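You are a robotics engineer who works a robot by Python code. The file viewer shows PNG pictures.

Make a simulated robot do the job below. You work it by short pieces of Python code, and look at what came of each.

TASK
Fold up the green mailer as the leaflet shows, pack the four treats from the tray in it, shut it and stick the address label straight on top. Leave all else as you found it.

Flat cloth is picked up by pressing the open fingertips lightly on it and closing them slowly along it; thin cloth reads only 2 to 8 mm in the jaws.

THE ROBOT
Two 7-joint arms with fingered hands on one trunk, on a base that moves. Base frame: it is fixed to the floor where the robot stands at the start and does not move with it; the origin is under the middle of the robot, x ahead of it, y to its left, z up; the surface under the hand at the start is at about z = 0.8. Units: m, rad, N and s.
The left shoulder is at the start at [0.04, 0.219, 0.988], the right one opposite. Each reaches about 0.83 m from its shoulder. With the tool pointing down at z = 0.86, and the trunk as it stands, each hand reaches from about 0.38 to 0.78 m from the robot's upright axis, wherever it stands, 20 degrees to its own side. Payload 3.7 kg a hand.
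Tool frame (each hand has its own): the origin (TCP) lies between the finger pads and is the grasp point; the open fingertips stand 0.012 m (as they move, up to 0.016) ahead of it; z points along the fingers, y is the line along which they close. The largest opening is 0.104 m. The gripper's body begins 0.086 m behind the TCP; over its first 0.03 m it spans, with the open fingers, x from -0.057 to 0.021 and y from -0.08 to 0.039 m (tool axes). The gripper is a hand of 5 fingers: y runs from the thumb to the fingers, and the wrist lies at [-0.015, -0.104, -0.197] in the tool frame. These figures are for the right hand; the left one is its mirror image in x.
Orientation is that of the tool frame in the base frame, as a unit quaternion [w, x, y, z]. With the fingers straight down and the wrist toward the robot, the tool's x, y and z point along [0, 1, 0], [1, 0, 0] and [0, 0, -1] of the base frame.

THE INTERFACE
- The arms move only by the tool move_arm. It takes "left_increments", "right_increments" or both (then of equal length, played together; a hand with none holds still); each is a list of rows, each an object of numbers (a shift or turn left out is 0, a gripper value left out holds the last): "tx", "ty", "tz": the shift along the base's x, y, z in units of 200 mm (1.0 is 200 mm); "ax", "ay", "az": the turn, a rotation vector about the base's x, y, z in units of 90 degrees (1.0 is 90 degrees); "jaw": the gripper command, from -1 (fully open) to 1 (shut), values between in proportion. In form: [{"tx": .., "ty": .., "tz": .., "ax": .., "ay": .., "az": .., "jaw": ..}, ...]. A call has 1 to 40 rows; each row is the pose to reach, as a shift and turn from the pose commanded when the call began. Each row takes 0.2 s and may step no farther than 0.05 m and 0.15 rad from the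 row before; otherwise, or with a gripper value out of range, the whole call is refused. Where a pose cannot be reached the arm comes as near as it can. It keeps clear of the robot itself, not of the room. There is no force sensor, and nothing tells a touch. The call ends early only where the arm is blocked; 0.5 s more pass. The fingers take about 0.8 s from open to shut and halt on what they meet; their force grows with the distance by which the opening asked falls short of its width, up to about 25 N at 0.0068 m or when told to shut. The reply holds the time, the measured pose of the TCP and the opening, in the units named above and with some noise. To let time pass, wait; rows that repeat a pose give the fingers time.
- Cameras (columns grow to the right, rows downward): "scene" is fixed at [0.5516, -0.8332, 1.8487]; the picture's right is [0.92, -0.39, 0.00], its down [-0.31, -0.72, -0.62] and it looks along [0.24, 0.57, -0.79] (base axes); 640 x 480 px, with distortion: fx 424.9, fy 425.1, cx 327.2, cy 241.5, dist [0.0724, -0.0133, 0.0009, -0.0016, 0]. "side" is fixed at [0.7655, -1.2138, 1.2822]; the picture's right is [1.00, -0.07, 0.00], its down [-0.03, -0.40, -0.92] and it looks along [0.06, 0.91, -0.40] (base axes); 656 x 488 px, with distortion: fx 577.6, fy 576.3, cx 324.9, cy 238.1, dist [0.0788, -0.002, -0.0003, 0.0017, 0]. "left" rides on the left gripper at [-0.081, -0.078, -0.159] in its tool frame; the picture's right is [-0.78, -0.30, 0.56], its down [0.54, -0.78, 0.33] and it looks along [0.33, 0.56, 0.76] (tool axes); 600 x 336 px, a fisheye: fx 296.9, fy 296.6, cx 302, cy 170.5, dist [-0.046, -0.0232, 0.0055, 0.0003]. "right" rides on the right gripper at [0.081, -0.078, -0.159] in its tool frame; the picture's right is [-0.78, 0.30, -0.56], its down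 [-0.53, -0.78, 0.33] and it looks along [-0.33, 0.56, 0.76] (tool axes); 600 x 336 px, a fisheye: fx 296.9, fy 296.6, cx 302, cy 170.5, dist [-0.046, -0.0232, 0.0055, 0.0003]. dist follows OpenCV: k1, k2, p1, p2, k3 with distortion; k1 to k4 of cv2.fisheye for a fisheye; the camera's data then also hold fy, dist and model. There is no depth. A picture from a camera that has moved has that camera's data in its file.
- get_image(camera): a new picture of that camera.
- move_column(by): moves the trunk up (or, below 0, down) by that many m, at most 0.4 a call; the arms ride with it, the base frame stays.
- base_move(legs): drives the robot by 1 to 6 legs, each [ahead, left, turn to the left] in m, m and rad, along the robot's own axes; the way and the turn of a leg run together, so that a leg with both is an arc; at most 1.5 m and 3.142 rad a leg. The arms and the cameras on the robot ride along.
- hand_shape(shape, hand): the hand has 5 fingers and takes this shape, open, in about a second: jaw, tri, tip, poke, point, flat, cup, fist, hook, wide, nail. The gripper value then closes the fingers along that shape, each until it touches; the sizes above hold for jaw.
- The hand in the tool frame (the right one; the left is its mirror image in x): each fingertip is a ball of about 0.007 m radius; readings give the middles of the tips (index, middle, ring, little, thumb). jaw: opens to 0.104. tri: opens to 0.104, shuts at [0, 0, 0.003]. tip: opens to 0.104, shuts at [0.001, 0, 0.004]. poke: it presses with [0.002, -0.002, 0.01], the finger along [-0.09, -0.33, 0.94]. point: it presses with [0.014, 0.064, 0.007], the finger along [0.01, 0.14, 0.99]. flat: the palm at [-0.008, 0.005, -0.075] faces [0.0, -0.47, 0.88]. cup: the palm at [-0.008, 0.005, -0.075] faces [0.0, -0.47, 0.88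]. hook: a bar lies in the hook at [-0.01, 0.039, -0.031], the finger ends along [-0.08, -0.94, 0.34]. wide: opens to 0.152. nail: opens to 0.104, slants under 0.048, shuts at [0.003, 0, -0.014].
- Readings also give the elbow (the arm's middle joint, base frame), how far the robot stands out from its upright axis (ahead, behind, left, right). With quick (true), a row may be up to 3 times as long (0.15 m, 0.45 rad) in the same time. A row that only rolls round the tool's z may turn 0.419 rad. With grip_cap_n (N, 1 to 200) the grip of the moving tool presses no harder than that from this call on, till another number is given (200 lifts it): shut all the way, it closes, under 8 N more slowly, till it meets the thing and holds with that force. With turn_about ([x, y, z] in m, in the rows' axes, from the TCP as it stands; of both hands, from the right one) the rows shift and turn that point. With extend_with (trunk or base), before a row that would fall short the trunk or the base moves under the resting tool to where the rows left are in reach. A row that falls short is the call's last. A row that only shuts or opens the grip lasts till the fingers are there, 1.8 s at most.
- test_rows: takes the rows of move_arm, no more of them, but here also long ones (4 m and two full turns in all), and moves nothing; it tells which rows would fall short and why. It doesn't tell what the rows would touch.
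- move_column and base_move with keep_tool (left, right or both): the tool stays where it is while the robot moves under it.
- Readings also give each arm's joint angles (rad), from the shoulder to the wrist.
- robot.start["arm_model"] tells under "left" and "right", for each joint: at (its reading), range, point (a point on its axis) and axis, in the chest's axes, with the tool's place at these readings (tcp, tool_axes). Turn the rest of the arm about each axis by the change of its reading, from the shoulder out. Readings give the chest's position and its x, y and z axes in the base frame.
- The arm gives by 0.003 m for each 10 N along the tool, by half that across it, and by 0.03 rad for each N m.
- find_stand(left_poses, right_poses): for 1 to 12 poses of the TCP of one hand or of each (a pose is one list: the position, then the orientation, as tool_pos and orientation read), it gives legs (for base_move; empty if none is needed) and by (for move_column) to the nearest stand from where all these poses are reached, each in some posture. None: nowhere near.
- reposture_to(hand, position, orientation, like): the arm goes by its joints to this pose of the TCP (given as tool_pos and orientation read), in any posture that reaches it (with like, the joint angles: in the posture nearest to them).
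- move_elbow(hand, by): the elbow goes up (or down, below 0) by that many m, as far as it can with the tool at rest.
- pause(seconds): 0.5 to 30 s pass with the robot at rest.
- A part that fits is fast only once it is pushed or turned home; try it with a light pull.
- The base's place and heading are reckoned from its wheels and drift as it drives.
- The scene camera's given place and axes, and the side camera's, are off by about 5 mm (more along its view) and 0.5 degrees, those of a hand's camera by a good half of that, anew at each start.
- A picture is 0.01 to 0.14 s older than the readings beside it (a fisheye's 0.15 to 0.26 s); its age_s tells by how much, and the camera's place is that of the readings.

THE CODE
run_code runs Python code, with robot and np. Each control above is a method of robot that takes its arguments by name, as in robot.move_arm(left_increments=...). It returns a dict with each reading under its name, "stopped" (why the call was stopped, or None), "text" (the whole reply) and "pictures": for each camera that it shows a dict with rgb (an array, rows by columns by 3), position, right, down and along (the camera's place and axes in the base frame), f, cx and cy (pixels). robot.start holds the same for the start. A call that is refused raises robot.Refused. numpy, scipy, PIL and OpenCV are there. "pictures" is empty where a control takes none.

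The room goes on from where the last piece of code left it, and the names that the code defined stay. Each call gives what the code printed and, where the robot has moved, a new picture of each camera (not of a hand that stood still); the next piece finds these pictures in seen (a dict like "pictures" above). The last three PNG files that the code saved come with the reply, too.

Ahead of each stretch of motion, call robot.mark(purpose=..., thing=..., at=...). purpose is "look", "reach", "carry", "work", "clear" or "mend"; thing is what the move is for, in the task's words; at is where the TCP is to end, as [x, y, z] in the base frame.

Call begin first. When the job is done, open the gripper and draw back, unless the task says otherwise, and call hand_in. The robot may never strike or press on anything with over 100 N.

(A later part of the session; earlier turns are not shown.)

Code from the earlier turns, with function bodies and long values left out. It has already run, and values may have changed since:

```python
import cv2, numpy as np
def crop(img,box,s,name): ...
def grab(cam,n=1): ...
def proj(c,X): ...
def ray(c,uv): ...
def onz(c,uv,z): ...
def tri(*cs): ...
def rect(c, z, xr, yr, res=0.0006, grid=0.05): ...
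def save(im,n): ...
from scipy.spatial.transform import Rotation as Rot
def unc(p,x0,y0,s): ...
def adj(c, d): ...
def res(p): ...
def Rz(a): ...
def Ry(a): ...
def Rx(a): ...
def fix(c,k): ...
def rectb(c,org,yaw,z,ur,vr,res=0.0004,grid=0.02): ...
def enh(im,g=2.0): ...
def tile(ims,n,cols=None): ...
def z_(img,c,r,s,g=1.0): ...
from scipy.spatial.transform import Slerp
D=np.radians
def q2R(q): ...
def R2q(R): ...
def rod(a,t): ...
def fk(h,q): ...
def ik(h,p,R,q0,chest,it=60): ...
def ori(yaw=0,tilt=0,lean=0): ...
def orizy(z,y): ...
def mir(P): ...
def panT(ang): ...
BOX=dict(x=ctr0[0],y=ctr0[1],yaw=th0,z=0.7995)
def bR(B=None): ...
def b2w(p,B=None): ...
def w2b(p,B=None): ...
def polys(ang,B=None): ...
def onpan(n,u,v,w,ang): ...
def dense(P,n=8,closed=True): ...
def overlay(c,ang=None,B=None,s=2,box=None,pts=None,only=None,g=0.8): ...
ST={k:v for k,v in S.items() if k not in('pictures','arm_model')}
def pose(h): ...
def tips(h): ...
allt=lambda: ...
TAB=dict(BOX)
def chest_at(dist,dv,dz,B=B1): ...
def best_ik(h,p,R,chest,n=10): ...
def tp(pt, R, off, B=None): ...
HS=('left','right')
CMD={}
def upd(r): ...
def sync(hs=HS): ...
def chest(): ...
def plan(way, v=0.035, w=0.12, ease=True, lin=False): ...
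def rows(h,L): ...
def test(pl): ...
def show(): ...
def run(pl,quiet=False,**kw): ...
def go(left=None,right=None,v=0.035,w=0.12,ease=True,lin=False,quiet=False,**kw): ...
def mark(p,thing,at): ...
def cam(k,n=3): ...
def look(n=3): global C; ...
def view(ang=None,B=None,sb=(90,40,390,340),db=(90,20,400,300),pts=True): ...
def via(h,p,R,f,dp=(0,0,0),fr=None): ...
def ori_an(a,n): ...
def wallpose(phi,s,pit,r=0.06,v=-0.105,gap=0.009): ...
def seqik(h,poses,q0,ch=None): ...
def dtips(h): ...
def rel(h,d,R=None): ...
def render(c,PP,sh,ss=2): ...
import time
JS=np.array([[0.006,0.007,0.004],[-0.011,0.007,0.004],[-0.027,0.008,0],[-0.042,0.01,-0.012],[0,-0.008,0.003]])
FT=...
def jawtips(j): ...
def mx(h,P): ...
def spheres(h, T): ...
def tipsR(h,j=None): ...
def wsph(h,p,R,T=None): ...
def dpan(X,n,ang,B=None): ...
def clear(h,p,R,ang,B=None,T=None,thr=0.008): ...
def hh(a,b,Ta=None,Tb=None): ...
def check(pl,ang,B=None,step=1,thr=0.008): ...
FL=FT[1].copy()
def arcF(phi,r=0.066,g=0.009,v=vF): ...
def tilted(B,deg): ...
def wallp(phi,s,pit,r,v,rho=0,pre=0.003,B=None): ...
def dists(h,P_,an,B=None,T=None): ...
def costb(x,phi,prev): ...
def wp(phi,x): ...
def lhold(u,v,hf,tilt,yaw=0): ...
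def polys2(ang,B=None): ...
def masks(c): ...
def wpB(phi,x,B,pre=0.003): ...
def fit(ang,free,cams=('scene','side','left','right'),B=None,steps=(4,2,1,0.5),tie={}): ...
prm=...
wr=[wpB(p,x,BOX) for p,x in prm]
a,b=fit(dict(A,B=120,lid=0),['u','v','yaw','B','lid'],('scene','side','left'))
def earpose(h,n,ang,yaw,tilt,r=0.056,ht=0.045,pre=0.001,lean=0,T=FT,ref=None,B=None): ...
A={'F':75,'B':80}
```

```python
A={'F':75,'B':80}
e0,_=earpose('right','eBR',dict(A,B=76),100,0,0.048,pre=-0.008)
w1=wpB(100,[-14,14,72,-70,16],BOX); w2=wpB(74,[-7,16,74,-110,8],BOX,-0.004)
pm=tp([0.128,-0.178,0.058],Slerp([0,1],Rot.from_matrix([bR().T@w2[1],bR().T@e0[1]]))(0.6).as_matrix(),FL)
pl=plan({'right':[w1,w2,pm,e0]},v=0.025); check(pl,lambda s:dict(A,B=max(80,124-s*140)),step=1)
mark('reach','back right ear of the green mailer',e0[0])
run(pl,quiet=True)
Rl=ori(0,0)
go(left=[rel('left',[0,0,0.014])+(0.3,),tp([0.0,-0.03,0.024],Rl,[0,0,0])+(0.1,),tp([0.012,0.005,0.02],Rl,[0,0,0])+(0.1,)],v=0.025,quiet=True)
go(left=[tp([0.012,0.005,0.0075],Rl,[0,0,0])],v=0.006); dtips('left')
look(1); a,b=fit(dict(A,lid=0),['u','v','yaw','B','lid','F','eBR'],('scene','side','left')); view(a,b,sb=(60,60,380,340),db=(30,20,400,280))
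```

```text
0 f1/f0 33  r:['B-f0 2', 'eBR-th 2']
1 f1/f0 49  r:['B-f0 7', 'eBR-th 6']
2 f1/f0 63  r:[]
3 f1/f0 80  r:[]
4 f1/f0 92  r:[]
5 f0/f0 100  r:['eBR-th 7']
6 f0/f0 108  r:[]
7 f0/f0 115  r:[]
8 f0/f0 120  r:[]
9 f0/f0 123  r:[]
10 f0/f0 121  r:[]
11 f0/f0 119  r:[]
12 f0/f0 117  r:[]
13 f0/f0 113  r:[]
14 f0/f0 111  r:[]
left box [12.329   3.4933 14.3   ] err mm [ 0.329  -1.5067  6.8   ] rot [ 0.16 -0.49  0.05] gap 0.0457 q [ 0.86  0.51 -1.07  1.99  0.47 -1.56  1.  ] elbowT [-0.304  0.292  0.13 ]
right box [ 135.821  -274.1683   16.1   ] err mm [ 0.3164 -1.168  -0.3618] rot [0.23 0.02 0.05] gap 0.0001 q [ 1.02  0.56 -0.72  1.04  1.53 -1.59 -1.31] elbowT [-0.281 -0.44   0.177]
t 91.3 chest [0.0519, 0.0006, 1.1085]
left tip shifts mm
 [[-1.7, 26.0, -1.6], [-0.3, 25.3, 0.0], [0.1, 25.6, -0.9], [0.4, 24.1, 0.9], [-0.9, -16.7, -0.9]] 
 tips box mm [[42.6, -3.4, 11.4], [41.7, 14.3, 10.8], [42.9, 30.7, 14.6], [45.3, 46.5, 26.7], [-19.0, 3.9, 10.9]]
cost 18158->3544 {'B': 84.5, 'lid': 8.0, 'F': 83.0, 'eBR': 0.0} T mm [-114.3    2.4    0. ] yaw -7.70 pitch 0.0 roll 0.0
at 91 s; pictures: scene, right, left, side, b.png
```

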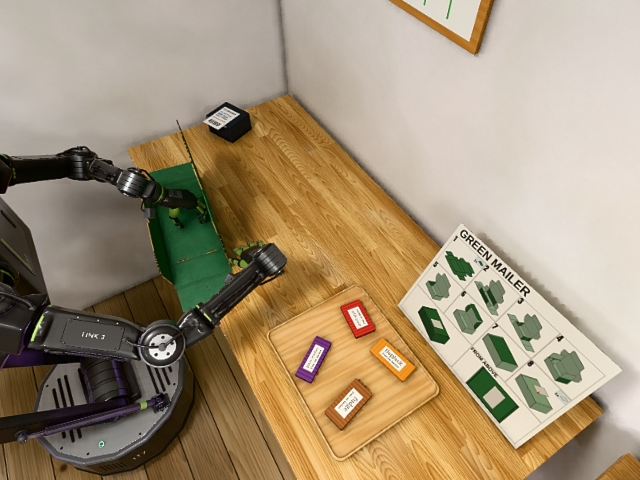

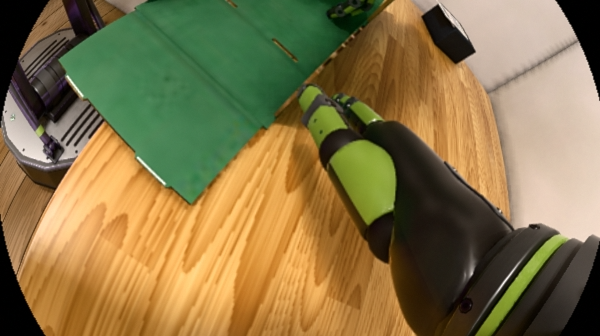

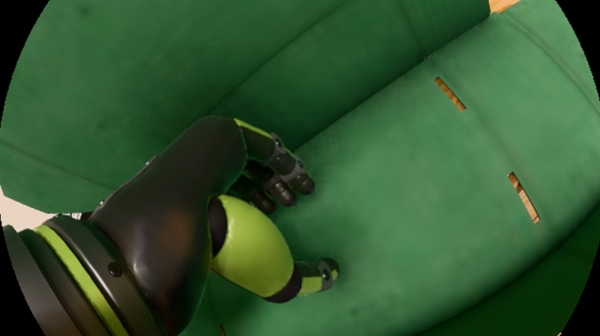

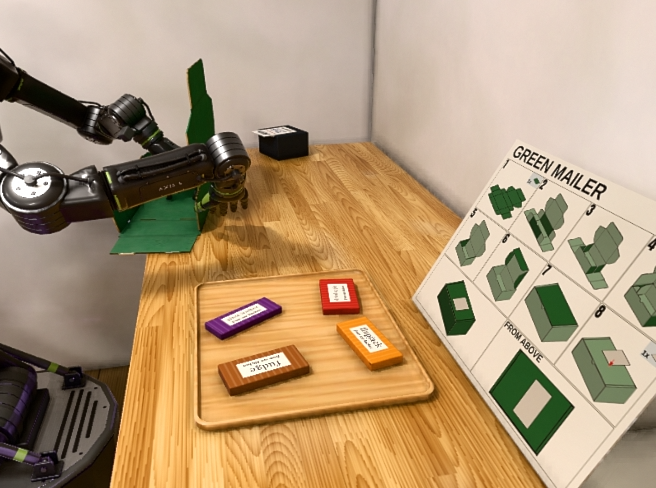

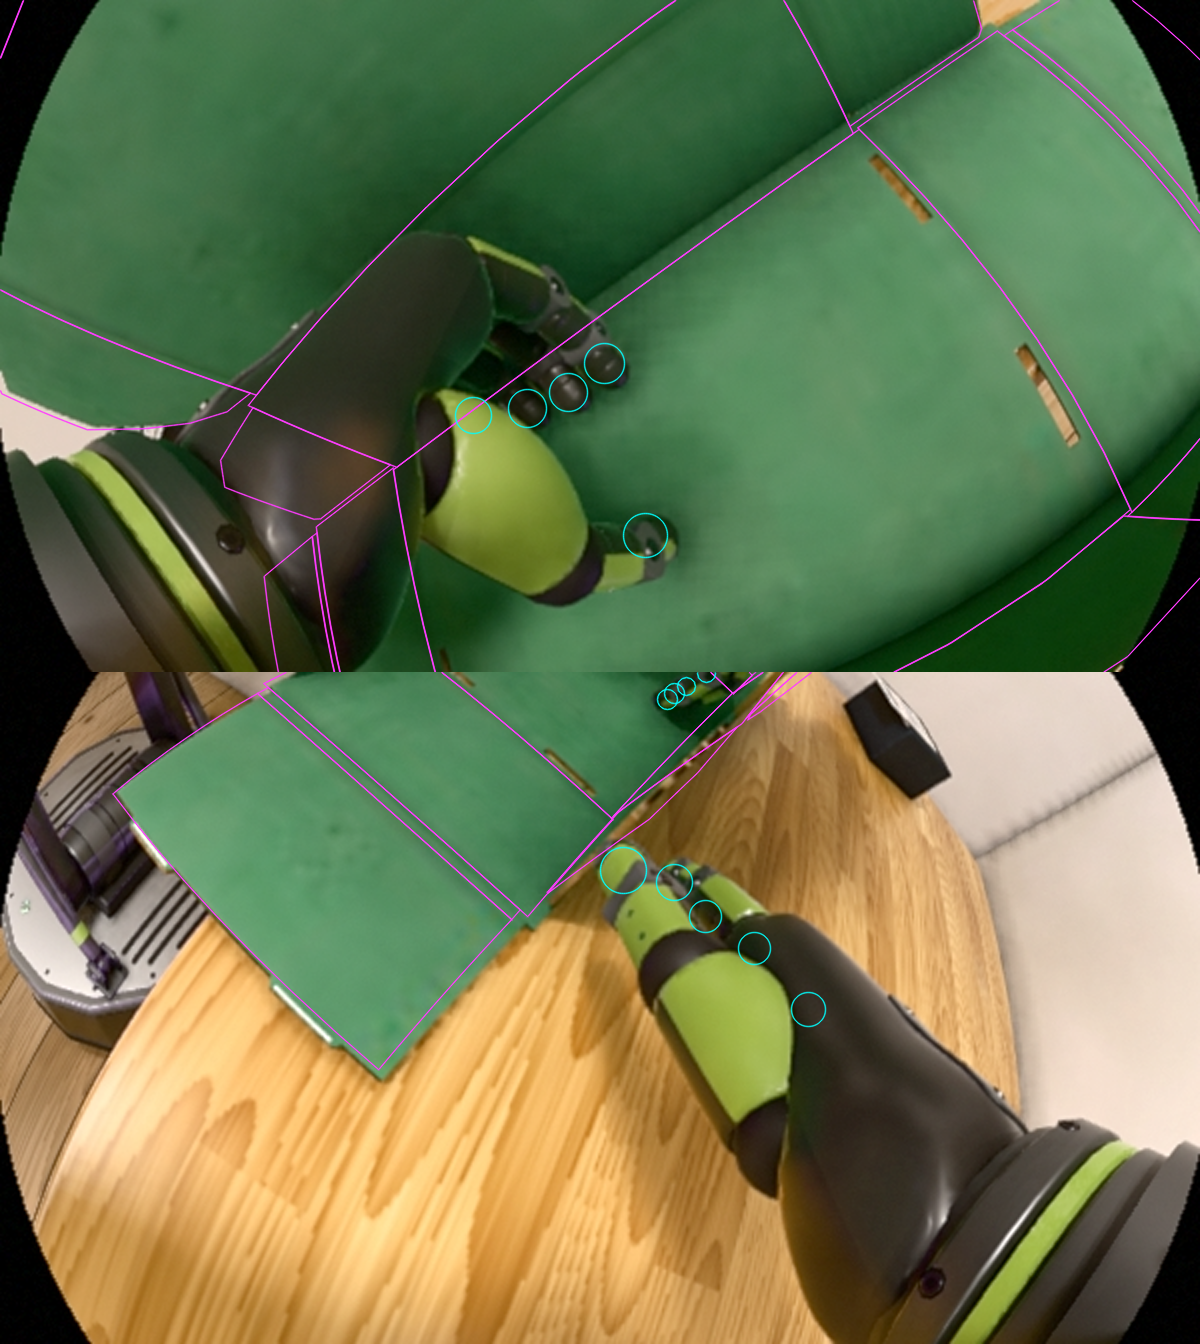

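```python
def fit(ang,free,cams=('scene','side','left','right'),B=None,sig=(2.5,1.0),tie={},quiet=False):
    B=dict(B or BOX); ang=dict(ang); M={k:masks(C[k]) for k in cams}
    wt={'scene':1.,'side':0.9,'left':0.3,'right':0.3}
    def st(x):
        b=dict(B);a=dict(ang);du=np.zeros(3)
        for n,d in zip(free,x):
            if n in 'uvw' and len(n)==1: du['uvw'.index(n)]=d*1e-3
            elif n in('yaw','pitch','roll'): b[n]=B.get(n,0)+D(d)*0.3
            else: a[n]=ang.get(n,0)+d
        for n,m in tie.items(): a[n]=a[m]
        b['x'],b['y'],b['z']=np.array([B['x'],B['y'],B['z']])+Rz(B['yaw'])@du
        return a,b
    def rs(x,sg):
        a,b=st(x); PP=[dense(p,4) for p in polys2(a,b)]; o=[]
        for k in cams:
            d=(render(C[k],PP,M[k][0].shape)-M[k][0])*M[k][1]; s=sg*(2 if k in HS else 1)
            o.append(wt[k]*cv2.GaussianBlur(d,(0,0),s)[::2,::2].ravel())
        return np.concatenate(o)
    x=np.zeros(len(free))
    for sg in sig:
        r=rs(x,sg); lam=1e-2
        for it in range(7):
            hs=0.6*sg; J=np.stack([(rs(x+hs*e,sg)-rs(x-hs*e,sg))/(2*hs) for e in np.eye(len(x))],1)
            H=J.T@J; g=J.T@r; ok=False
            for m in(1.6,1,0.5,0.2):
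                dx=-m*np.linalg.solve(H+0.004*np.eye(len(x)),g); r2=rs(x+dx,sg)
                if r2@r2<r@r: ok=True; break
            if not ok: break
            x=x+dx; r=r2
            if abs(dx).max()<0.25: break
    a,b=st(x); sd=0.35/np.sqrt(np.diag(H)+1e-4)
    if not quiet: print('cost %.0f'%(r@r),{n:'%.1f(%.0f)'%(a[n],s) for n,s in zip(free,sd) if n in a},'T mm',(w2b([b['x'],b['y'],b['z']],TAB)*1000).round(1),'yaw %.2f pitch %.1f roll %.1f'%tuple(np.degrees([b['yaw']-TAB['yaw'],b.get('pitch',0),b.get('roll',0)])))
    return {k:float(v) for k,v in a.items()},b
t=time.time()
a,b=fit({'F':75,'B':88,'lid':0},['u','v','yaw','B','lid','F','eBR','wR']); print(time.time()-t)
fit(a,['u','v','yaw','B','lid','F'],('scene','side'),B=b,sig=(1,))
view(a,b,sb=(100,100,300,330),db=(80,40,330,280))
```

```text
cost 100 {'B': '94.4(0)', 'lid': '-3.8(0)', 'F': '77.3(0)', 'eBR': '1.1(2)', 'wR': '-0.9(1)'} T mm [-106.1    1.6    0. ] yaw -8.82 pitch 0.0 roll 0.0
3.759808301925659
cost 31 {'B': '94.8(0)', 'lid': '-4.1(0)', 'F': '79.1(0)'} T mm [-105.6    1.9    0. ] yaw -8.79 pitch 0.0 roll 0.0
at 91 s; pictures: a.png, b.png
```

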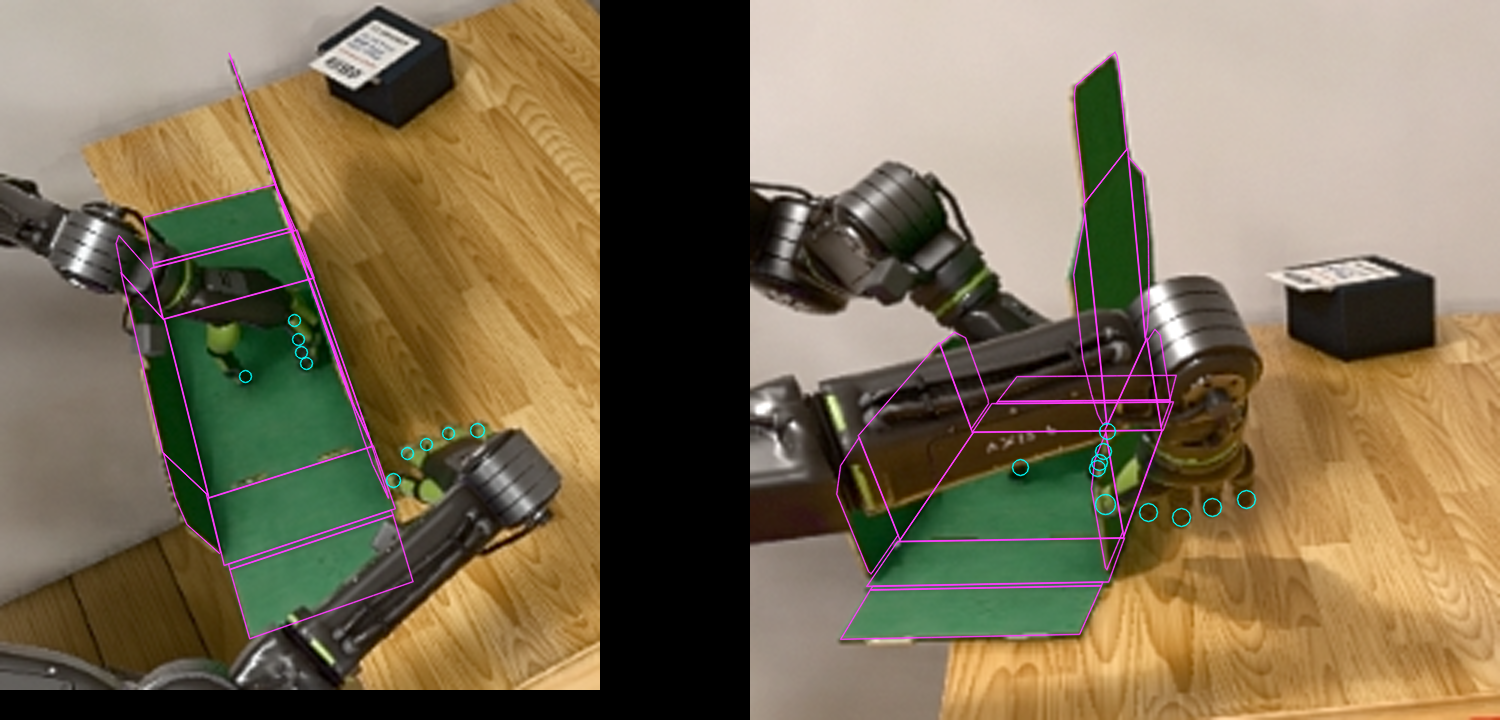

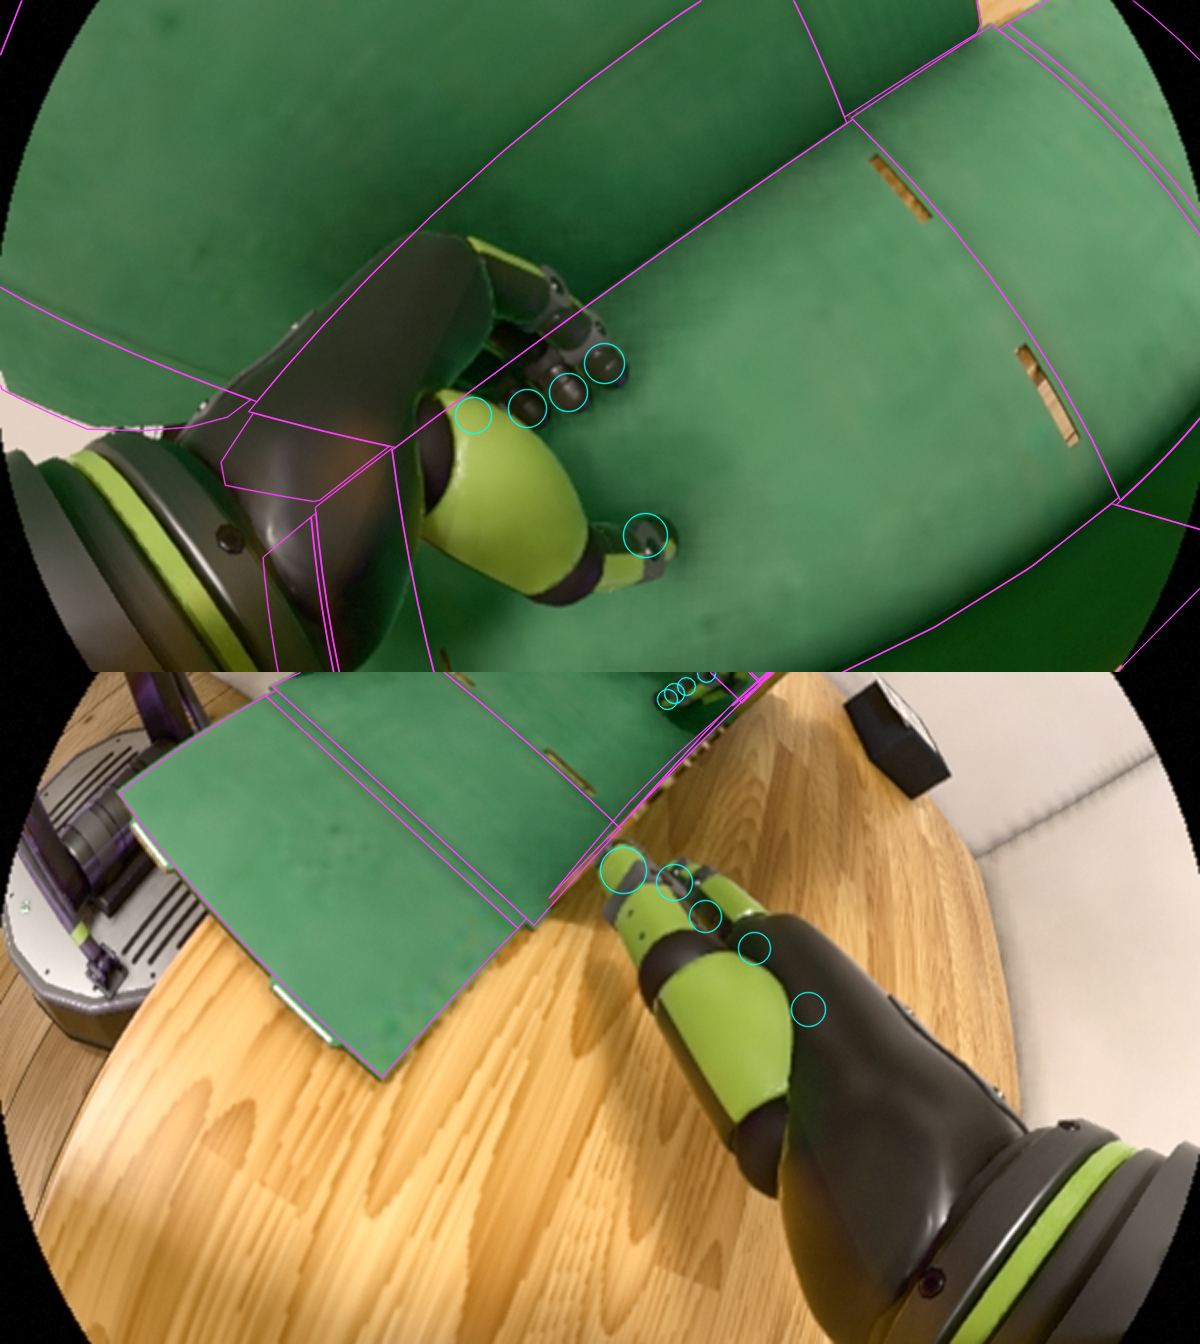

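```python
BOX.update(b); A={'F':77,'B':93,'lid':-3}
wr=[]
for e,yaw,r_ in((-5,100,0.047),(20,92,0.049),(45,85,0.052),(70,75,0.055),(95,66,0.06),(112,60,0.063),(126,54,0.063)):
    an=dict(A,B=95,eBR=e); P_,c=earpose('right','eBR',an,yaw,0,r_,0.035); wr.append(P_); print(e,c,clear('right',*P_,an,T=FT,thr=0.012),hh(CMD['left'],P_,None,FT))
mark('work','back right ear of the green mailer',wr[-1][0])
go(right=wr,v=0.02,w=0.1); dtips('right')
look(1); a,b=fit(dict(A,eBR=120),['u','v','yaw','B','eBR']); view(a,b,sb=(100,100,300,330),db=(80,40,330,280))
```

```text
-5 f0 r53 h38 ['eBR-f0 -1'] f0/f1 153
20 f0 r58 h38 ['eBR-f0 -1'] f0/f1 155
45 f0 r63 h38 ['eBR-f0 -1'] f0/f1 148
70 f0 r67 h38 ['eBR-f0 -1'] f0/f1 133
95 f1 r48 h32 ['eBR-f1 -1'] cam/th 112
112 f1 r51 h32 ['eBR-f1 -1'] th/f0 98
126 f1 r52 h32 ['eBR-f1 -1'] th/f0 85
left box [14.5808  2.9348 13.2   ] err mm [ 0.3269 -1.5072  5.7   ] rot [ 0.24 -0.24  0.21] gap 0.0462 q [ 0.87  0.5  -1.07  1.98  0.48 -1.55  0.99] elbowT [-0.296  0.294  0.128]
right box [ -40.7644 -180.8097    8.3   ] err mm [-0.8154 -0.2517 -0.8101] rot [-0.14 -0.07 -0.27] gap 0.0001 q [ 0.54  0.72 -0.72  2.22  0.82 -1.36  0.25] elbowT [-0.391 -0.481  0.1  ]
t 94.4 chest [0.0509, -0.0003, 1.1076]
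right tip shifts mm
 [[-0.1, -0.2, -1.2], [-0.1, 3.0, -1.7], [0.5, 1.7, -2.2], [0.0, 0.0, 0.0], [1.3, -0.4, 0.2]] 
 tips box mm [[6.1, -96.2, 34.0], [30.2, -101.8, 25.3], [42.8, -121.8, 31.8], [47.3, -153.5, 45.1], [-40.5, -110.7, 55.0]]
cost 141 {'B': '89.9(0)', 'eBR': '130.6(9)'} T mm [-108.2    2.4    0. ] yaw -10.90 pitch 0.0 roll 0.0
at 95 s; pictures: scene, right, side, a.png, b.png
```

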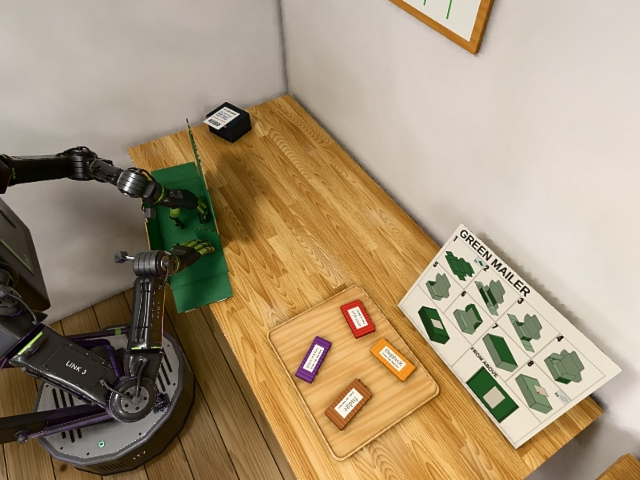

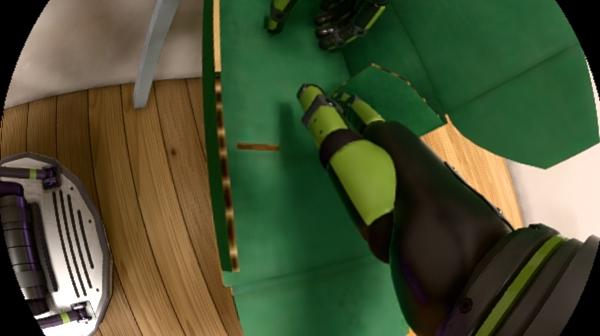

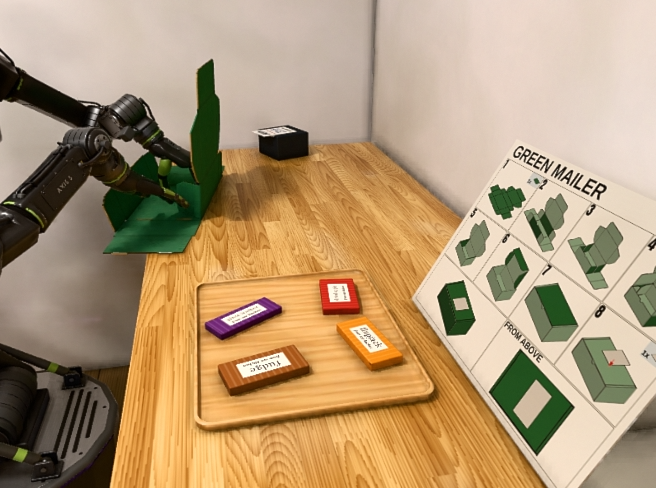

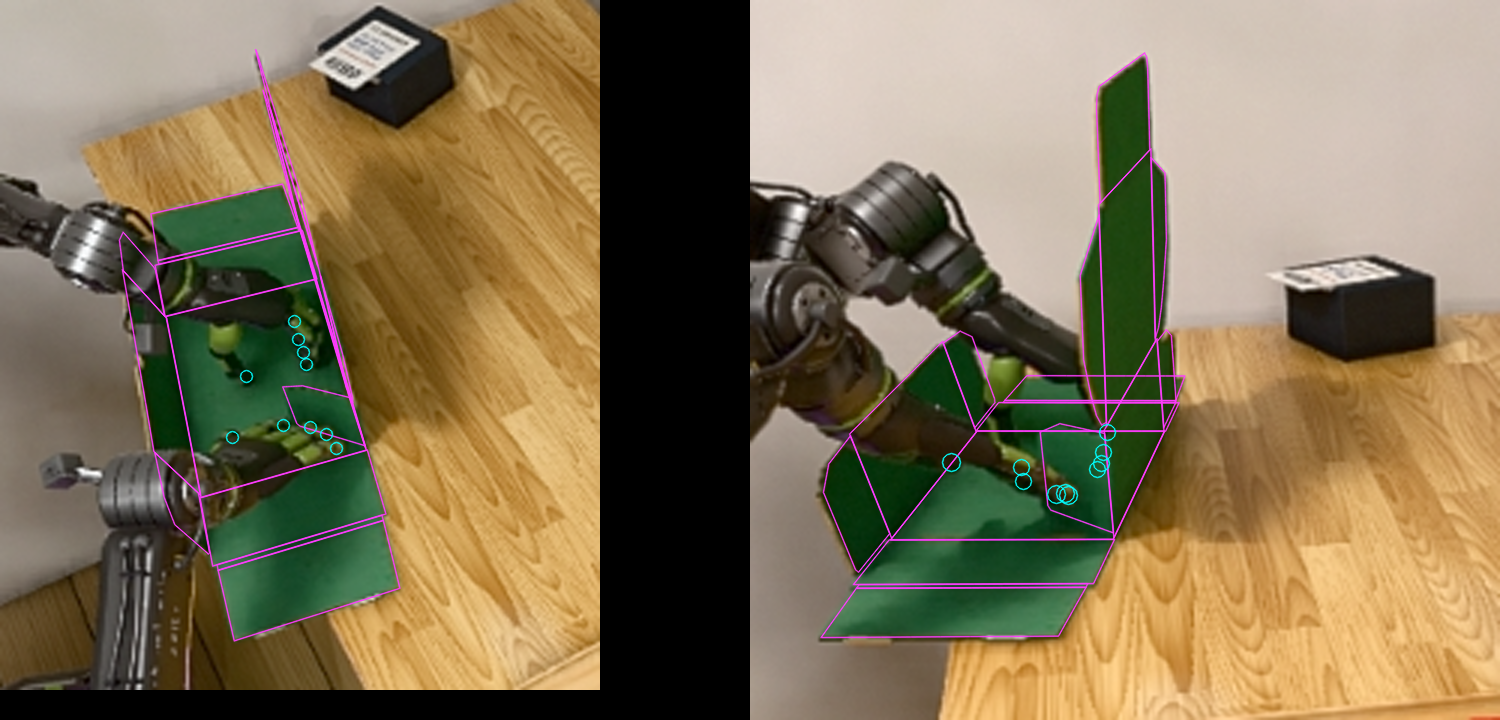

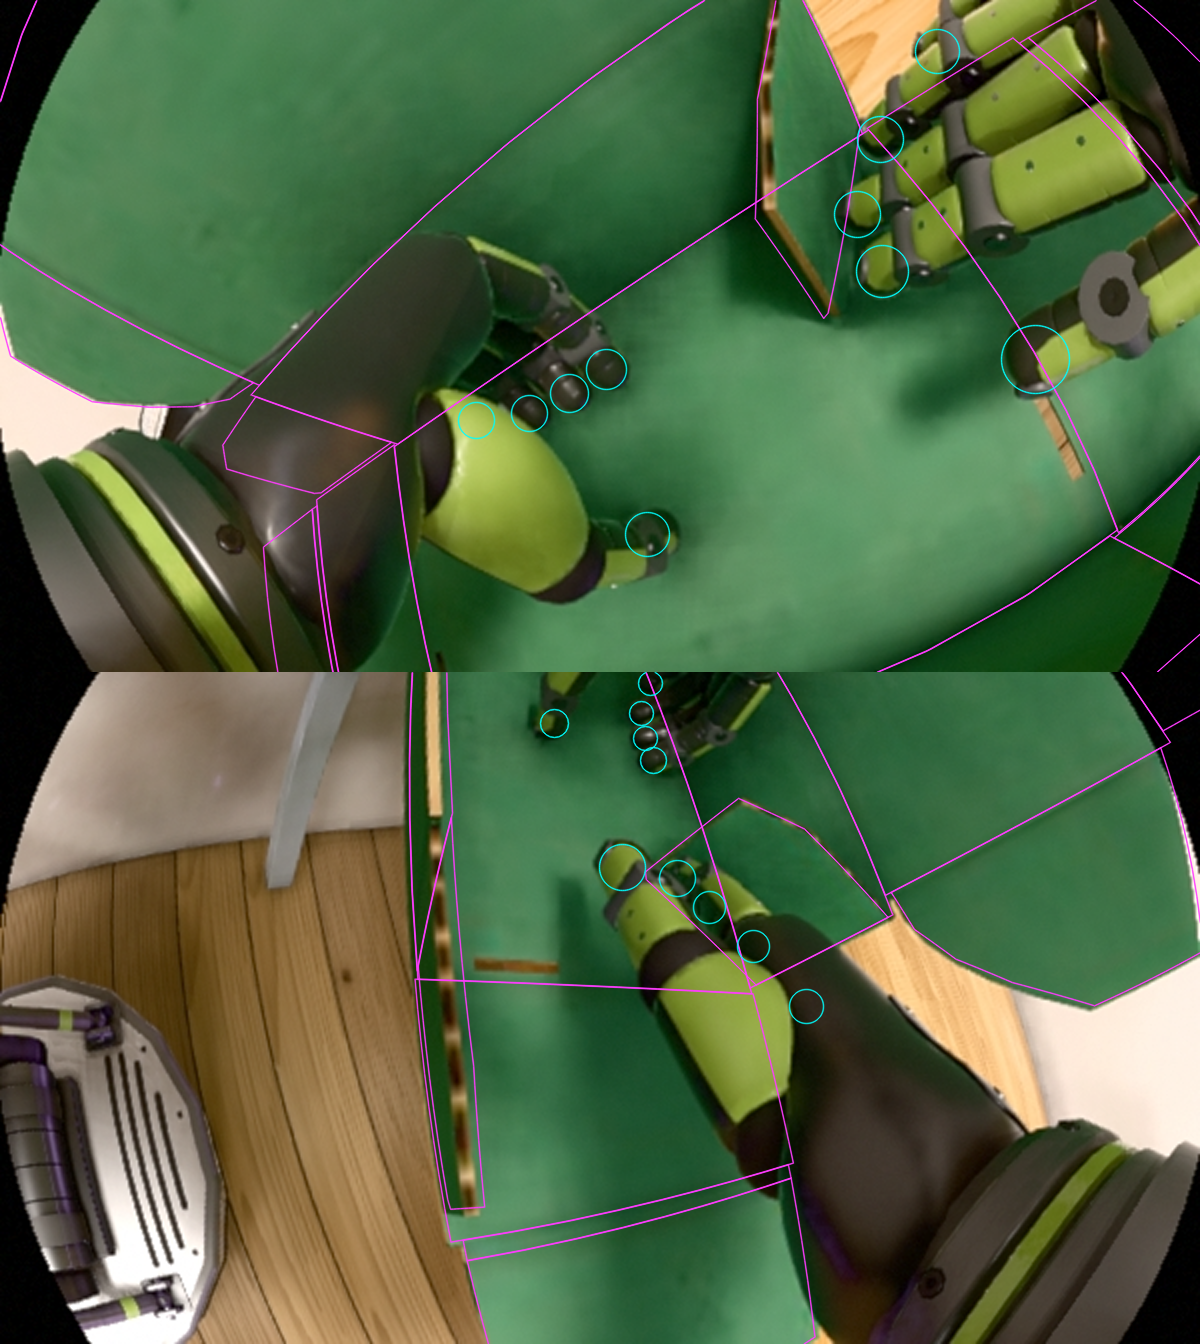

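```python
BOX.update(b); A={'F':77,'B':90,'lid':-3,'eBR':92}
def earp(h,n,ang,yaw,tilt,rt=0.056,ht=0.04,pre=0.001,lean=0,T=FT,B=None):
    r=rt
    for i in range(6):
        P_,c=earpose(h,n,ang,yaw,tilt,r,ht,pre,lean,T,B=B); rc=float(c.split()[1][1:])/1000
        if abs(rc-rt)<0.004: break
        r+=0.7*(rt-rc) if rc<0.074 else -0.012
    return P_,c
Bq=dict(TAB); Bq['x'],Bq['y']=b2w([-0.098,0.002,0],TAB)[:2]
for e,yaw,tl,B_ in((0,72,18,BOX),(15,62,18,Bq),(35,64,16,Bq),(60,72,12,Bq),(85,85,6,Bq),(105,95,2,Bq),(124,102,0,Bq)):
    an=dict(A,eFR=e); P_,c=earp('right','eFR',an,yaw,tl,B=B_); print(e,c,clear('right',*P_,an,B_,T=FT,thr=0.012),w2b(P_[0]+P_[1]@FL,B_).round(3))
    seqik('right',[(str(e),P_)],ST['right_joint angles'])
```

```text
0 f2 r60 h35 ['eFR-f2 -0'] [-0.114 -0.17   0.03 ]
0        [-0.22  1.4  -0.55  2.45  0.92 -0.29 -0.11] err 0.000 elb [-0.53 -0.6   0.24] wr [-0.37 -0.37  0.14]
15 f2 r59 h36 ['eFR-f2 -1'] [-0.096 -0.167  0.035]
15       [ 0.01  1.33 -0.58  2.27  1.5  -0.43 -0.59] err 0.000 elb [-0.51 -0.59  0.22] wr [-0.31 -0.39  0.14]
35 f2 r60 h36 ['eFR-f2 -1'] [-0.077 -0.161  0.039]
35       [ 0.12  1.24 -0.56  2.22  1.51 -0.61 -0.58] err 0.000 elb [-0.5  -0.58  0.2 ] wr [-0.28 -0.39  0.15]
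60 f1 r59 h36 ['eFR-f1 -1'] [-0.043 -0.162  0.046]
60       [ 0.38  1.07 -0.57  2.03  1.63 -0.96 -0.74] err 0.000 elb [-0.45 -0.56  0.16] wr [-0.21 -0.39  0.18]
85 f1 r59 h36 ['eFR-f1 -1'] [-0.033 -0.138  0.048]
85       [ 0.65  0.88 -0.67  1.84  1.63 -1.29 -0.86] err 0.000 elb [-0.39 -0.52  0.15] wr [-0.15 -0.36  0.2 ]
105 f1 r60 h36 ['eBR-f2 5', 'eFR-f1 -1'] [-0.031 -0.118  0.048]
105      [ 0.81  0.75 -0.75  1.7   1.62 -1.46 -0.96] err 0.000 elb [-0.34 -0.49  0.15] wr [-0.11 -0.33  0.22]
124 f1 r59 h36 ['eBR-f3 -7', 'eFR-f1 -1'] [-0.037 -0.099  0.047]
124      [ 0.88  0.66 -0.81  1.63  1.6  -1.53 -1.02] err 0.000 elb [-0.32 -0.47  0.15] wr [-0.09 -0.3   0.23]
at 95 s; pictures: none, as the robot has not moved
```

```python
f0,c=earp('right','eFR',dict(A,F=75),77,21,rt=0.058,pre=-0.005); print(c,w2b(f0[0]+f0[1]@FL))
wr=[tp([0.028,-0.15,0.036],ori(62,4),FL),tp([-0.03,-0.215,0.04],ori(74,13),FL),tp([-0.105,-0.222,0.038],ori(79,20),FL),tp([-0.128,-0.195,0.033],ori(78,21),FL),f0]
pl=plan({'right':wr},v=0.028); check(pl,A,step=1)
r=robot.test_rows(right_increments=rows('right',pl['right'])); print(r['text'][:250])
```

```text
f2 r61 h34 [-0.1215 -0.1728  0.0274]
0 th/f0 96  r:['eBR-f0 -9']
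1 cam/th 107  r:['eBR-f0 4']
2 cam/th 121  r:[]
3 cam/f0 141  r:[]
4 cam/f0 153  r:[]
5 cam/f0 158  r:[]
6 cam/f1 162  r:[]
7 cam/f1 167  r:[]
8 cam/f1 165  r:[]
9 cam/f1 156  r:[]
10 cam/f1 151  r:['eFR-f2 6']
every row is in reach
right fingertips at the last pose, as now bent (base frame): [[0.339, -0.039, 0.831], [0.363, -0.035, 0.834], [0.383, -0.05, 0.831], [0.398, -0.08, 0.835], [0.3, -0.074, 0.838]]
at 95 s; pictures: scene, side
```

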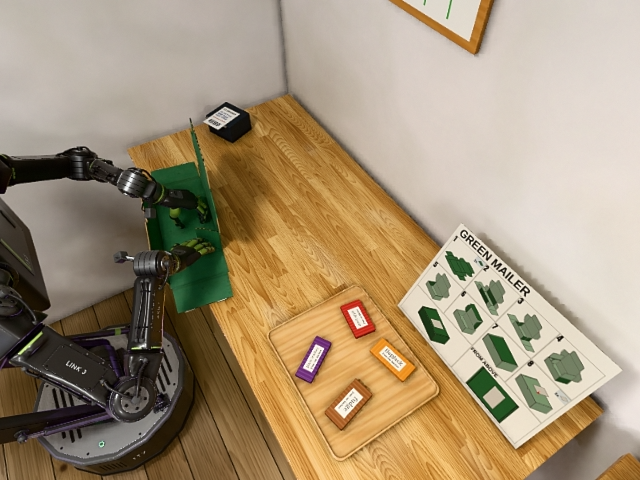

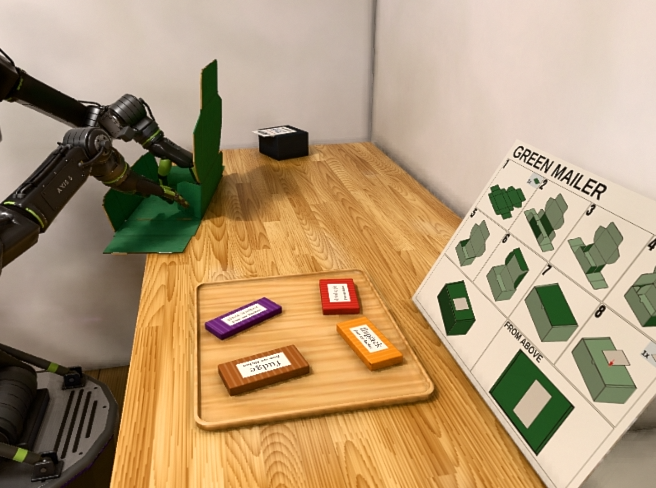

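```python
mark('reach','front right ear of the green mailer',f0[0])
run(pl,quiet=True)
Bh=dict(Bq); Bh['x'],Bh['y']=b2w([-0.103,0.002,0],TAB)[:2]; Bh['yaw']=TAB['yaw']-D(5.5)
w1,_=earp('right','eFR',dict(A,eFR=3),71,20,B=Bh); w2,_=earp('right','eFR',dict(A,eFR=5),64,19,B=Bq)
mark('work','front right ear of the green mailer',w2[0])
go(left=[rel('left',[0,0,0.0035])],v=0.005,quiet=True)
go(right=[w1,w2],v=0.012)
look(1); a,b=fit(dict(A,eFR=5),['u','v','yaw','B','F','eFR'],B=Bq); view(a,b,sb=(100,100,300,330),db=(80,40,330,280))
```

```text
left box [15.9931  1.9119 13.7   ] err mm [-0.3647 -2.7285  2.7   ] rot [0.32 0.01 0.21] gap 0.0439 q [ 0.87  0.51 -1.07  1.99  0.48 -1.55  1.  ] elbowT [-0.302  0.294  0.132]
right box [ -98.303  -269.6121  -20.5   ] err mm [ 0.1262  0.6039 -0.3947] rot [ 0.32 -0.16  0.23] gap 0.0001 q [ 0.07  1.38 -0.69  2.26  1.69 -0.35 -0.8 ] elbowT [-0.506 -0.593  0.235]
t 99.9 chest [0.051, -0.0012, 1.1079]
cost 912 {'B': '80.9(0)', 'F': '92.6(0)', 'eFR': '9.8(4)'} T mm [-137.9    3.8    0. ] yaw -1.43 pitch 0.0 roll 0.0
at 100 s; pictures: scene, right, left, side, a.png, b.png
```

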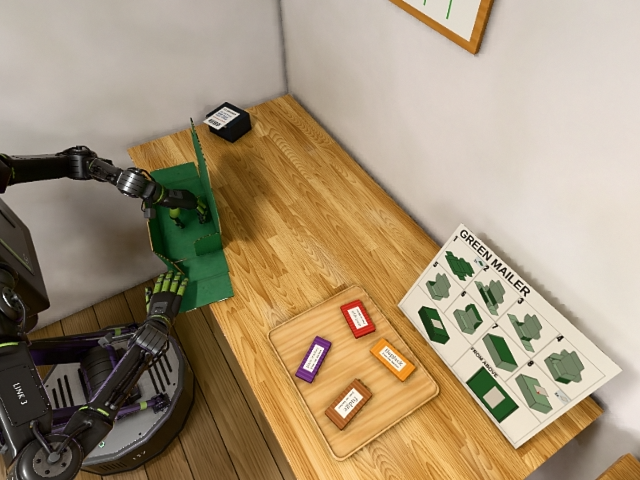

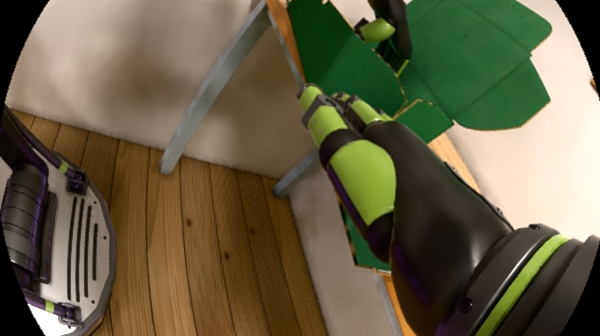

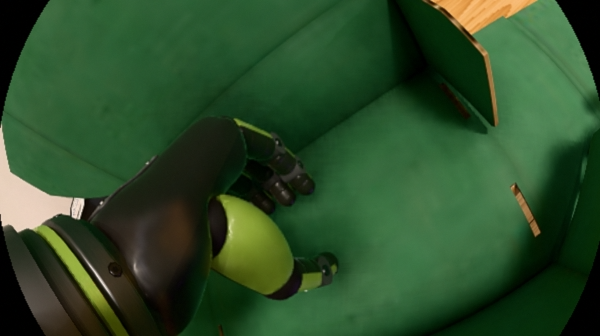

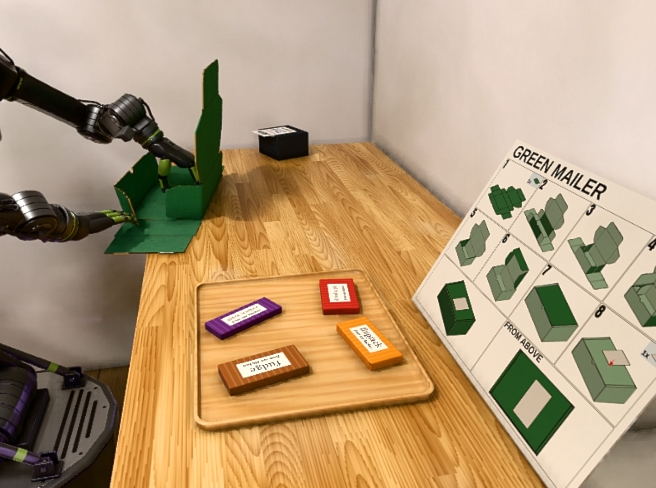

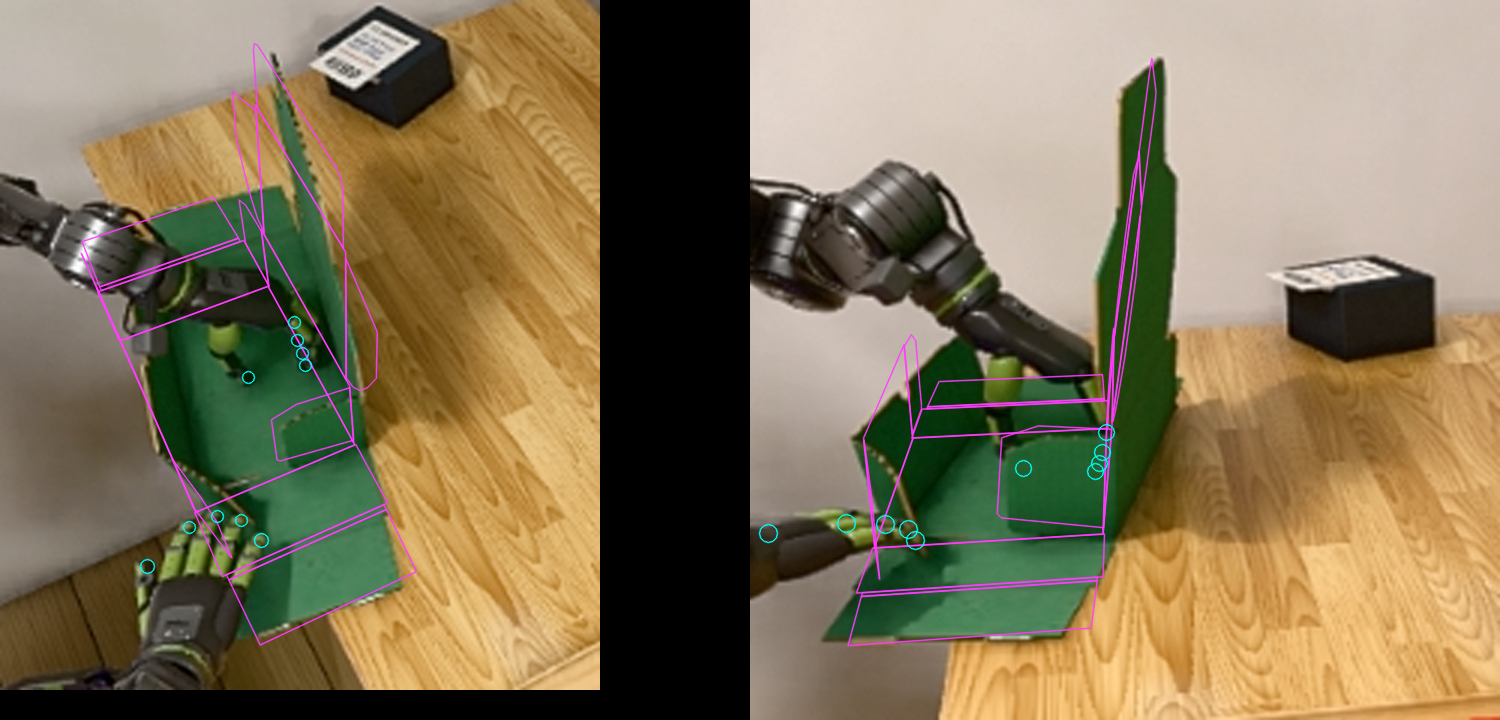

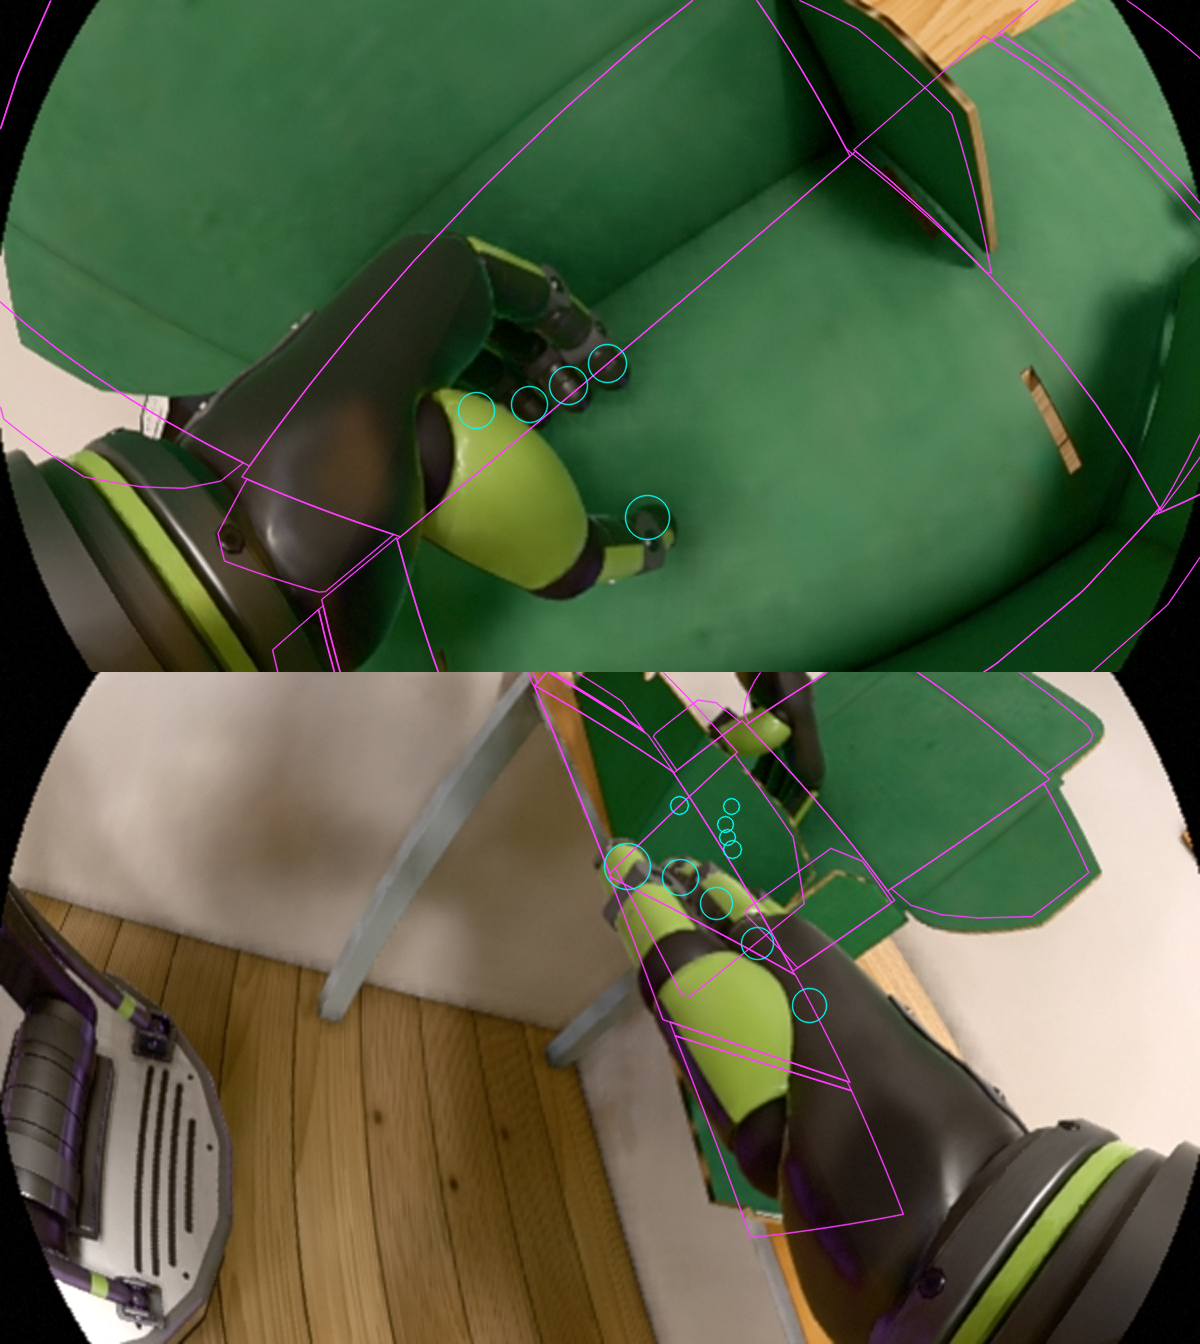

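```python
a,b=fit(dict(A,eFR=40,eBR=86),['u','v','yaw','B','F','eFR','eBR']); BOX.update(b); A.update(a)
view(a,b,sb=(100,100,300,330),db=(80,40,330,280))
wr=[]
for e,yaw,tl in((55,76,14),(80,84,8),(103,92,3),(126,97,0)):
    an=dict(A,eFR=e); P_,c=earp('right','eFR',an,yaw,tl); wr.append(P_); print(e,c,clear('right',*P_,an,T=FT,thr=0.012),hh(CMD['left'],P_,None,FT))
seqik('right',[(str(i),w) for i,w in enumerate(wr)],ST['right_joint angles']);
```

```text
cost 104 {'B': '87.3(0)', 'F': '79.8(0)', 'eFR': '31.4(35)', 'eBR': '89.8(1)'} T mm [-108.1    2.7    0. ] yaw -10.57 pitch 0.0 roll 0.0
55 f1 r59 h37 ['eFR-f1 -1'] cam/f1 127
80 f1 r59 h37 ['eFR-f1 -1'] cam/f0 116
103 f1 r59 h36 ['eBR-f2 6', 'eFR-f1 -1'] th/f1 100
126 f0 r55 h44 ['eBR-f3 -7', 'eFR-f0 -1'] th/f1 66
0        [ 0.27  1.27 -0.69  2.26  1.47 -0.62 -0.5 ] err 0.000 elb [-0.49 -0.59  0.21] wr [-0.28 -0.38  0.17]
1        [ 0.5   1.09 -0.72  2.14  1.51 -0.97 -0.55] err 0.000 elb [-0.44 -0.56  0.17] wr [-0.23 -0.36  0.19]
2        [ 0.68  0.93 -0.78  2.04  1.51 -1.2  -0.6 ] err 0.000 elb [-0.39 -0.53  0.16] wr [-0.19 -0.33  0.21]
3        [ 0.81  0.77 -0.84  1.92  1.48 -1.33 -0.62] err 0.000 elb [-0.35 -0.5   0.15] wr [-0.15 -0.29  0.23]
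at 100 s; pictures: a.png, b.png
```

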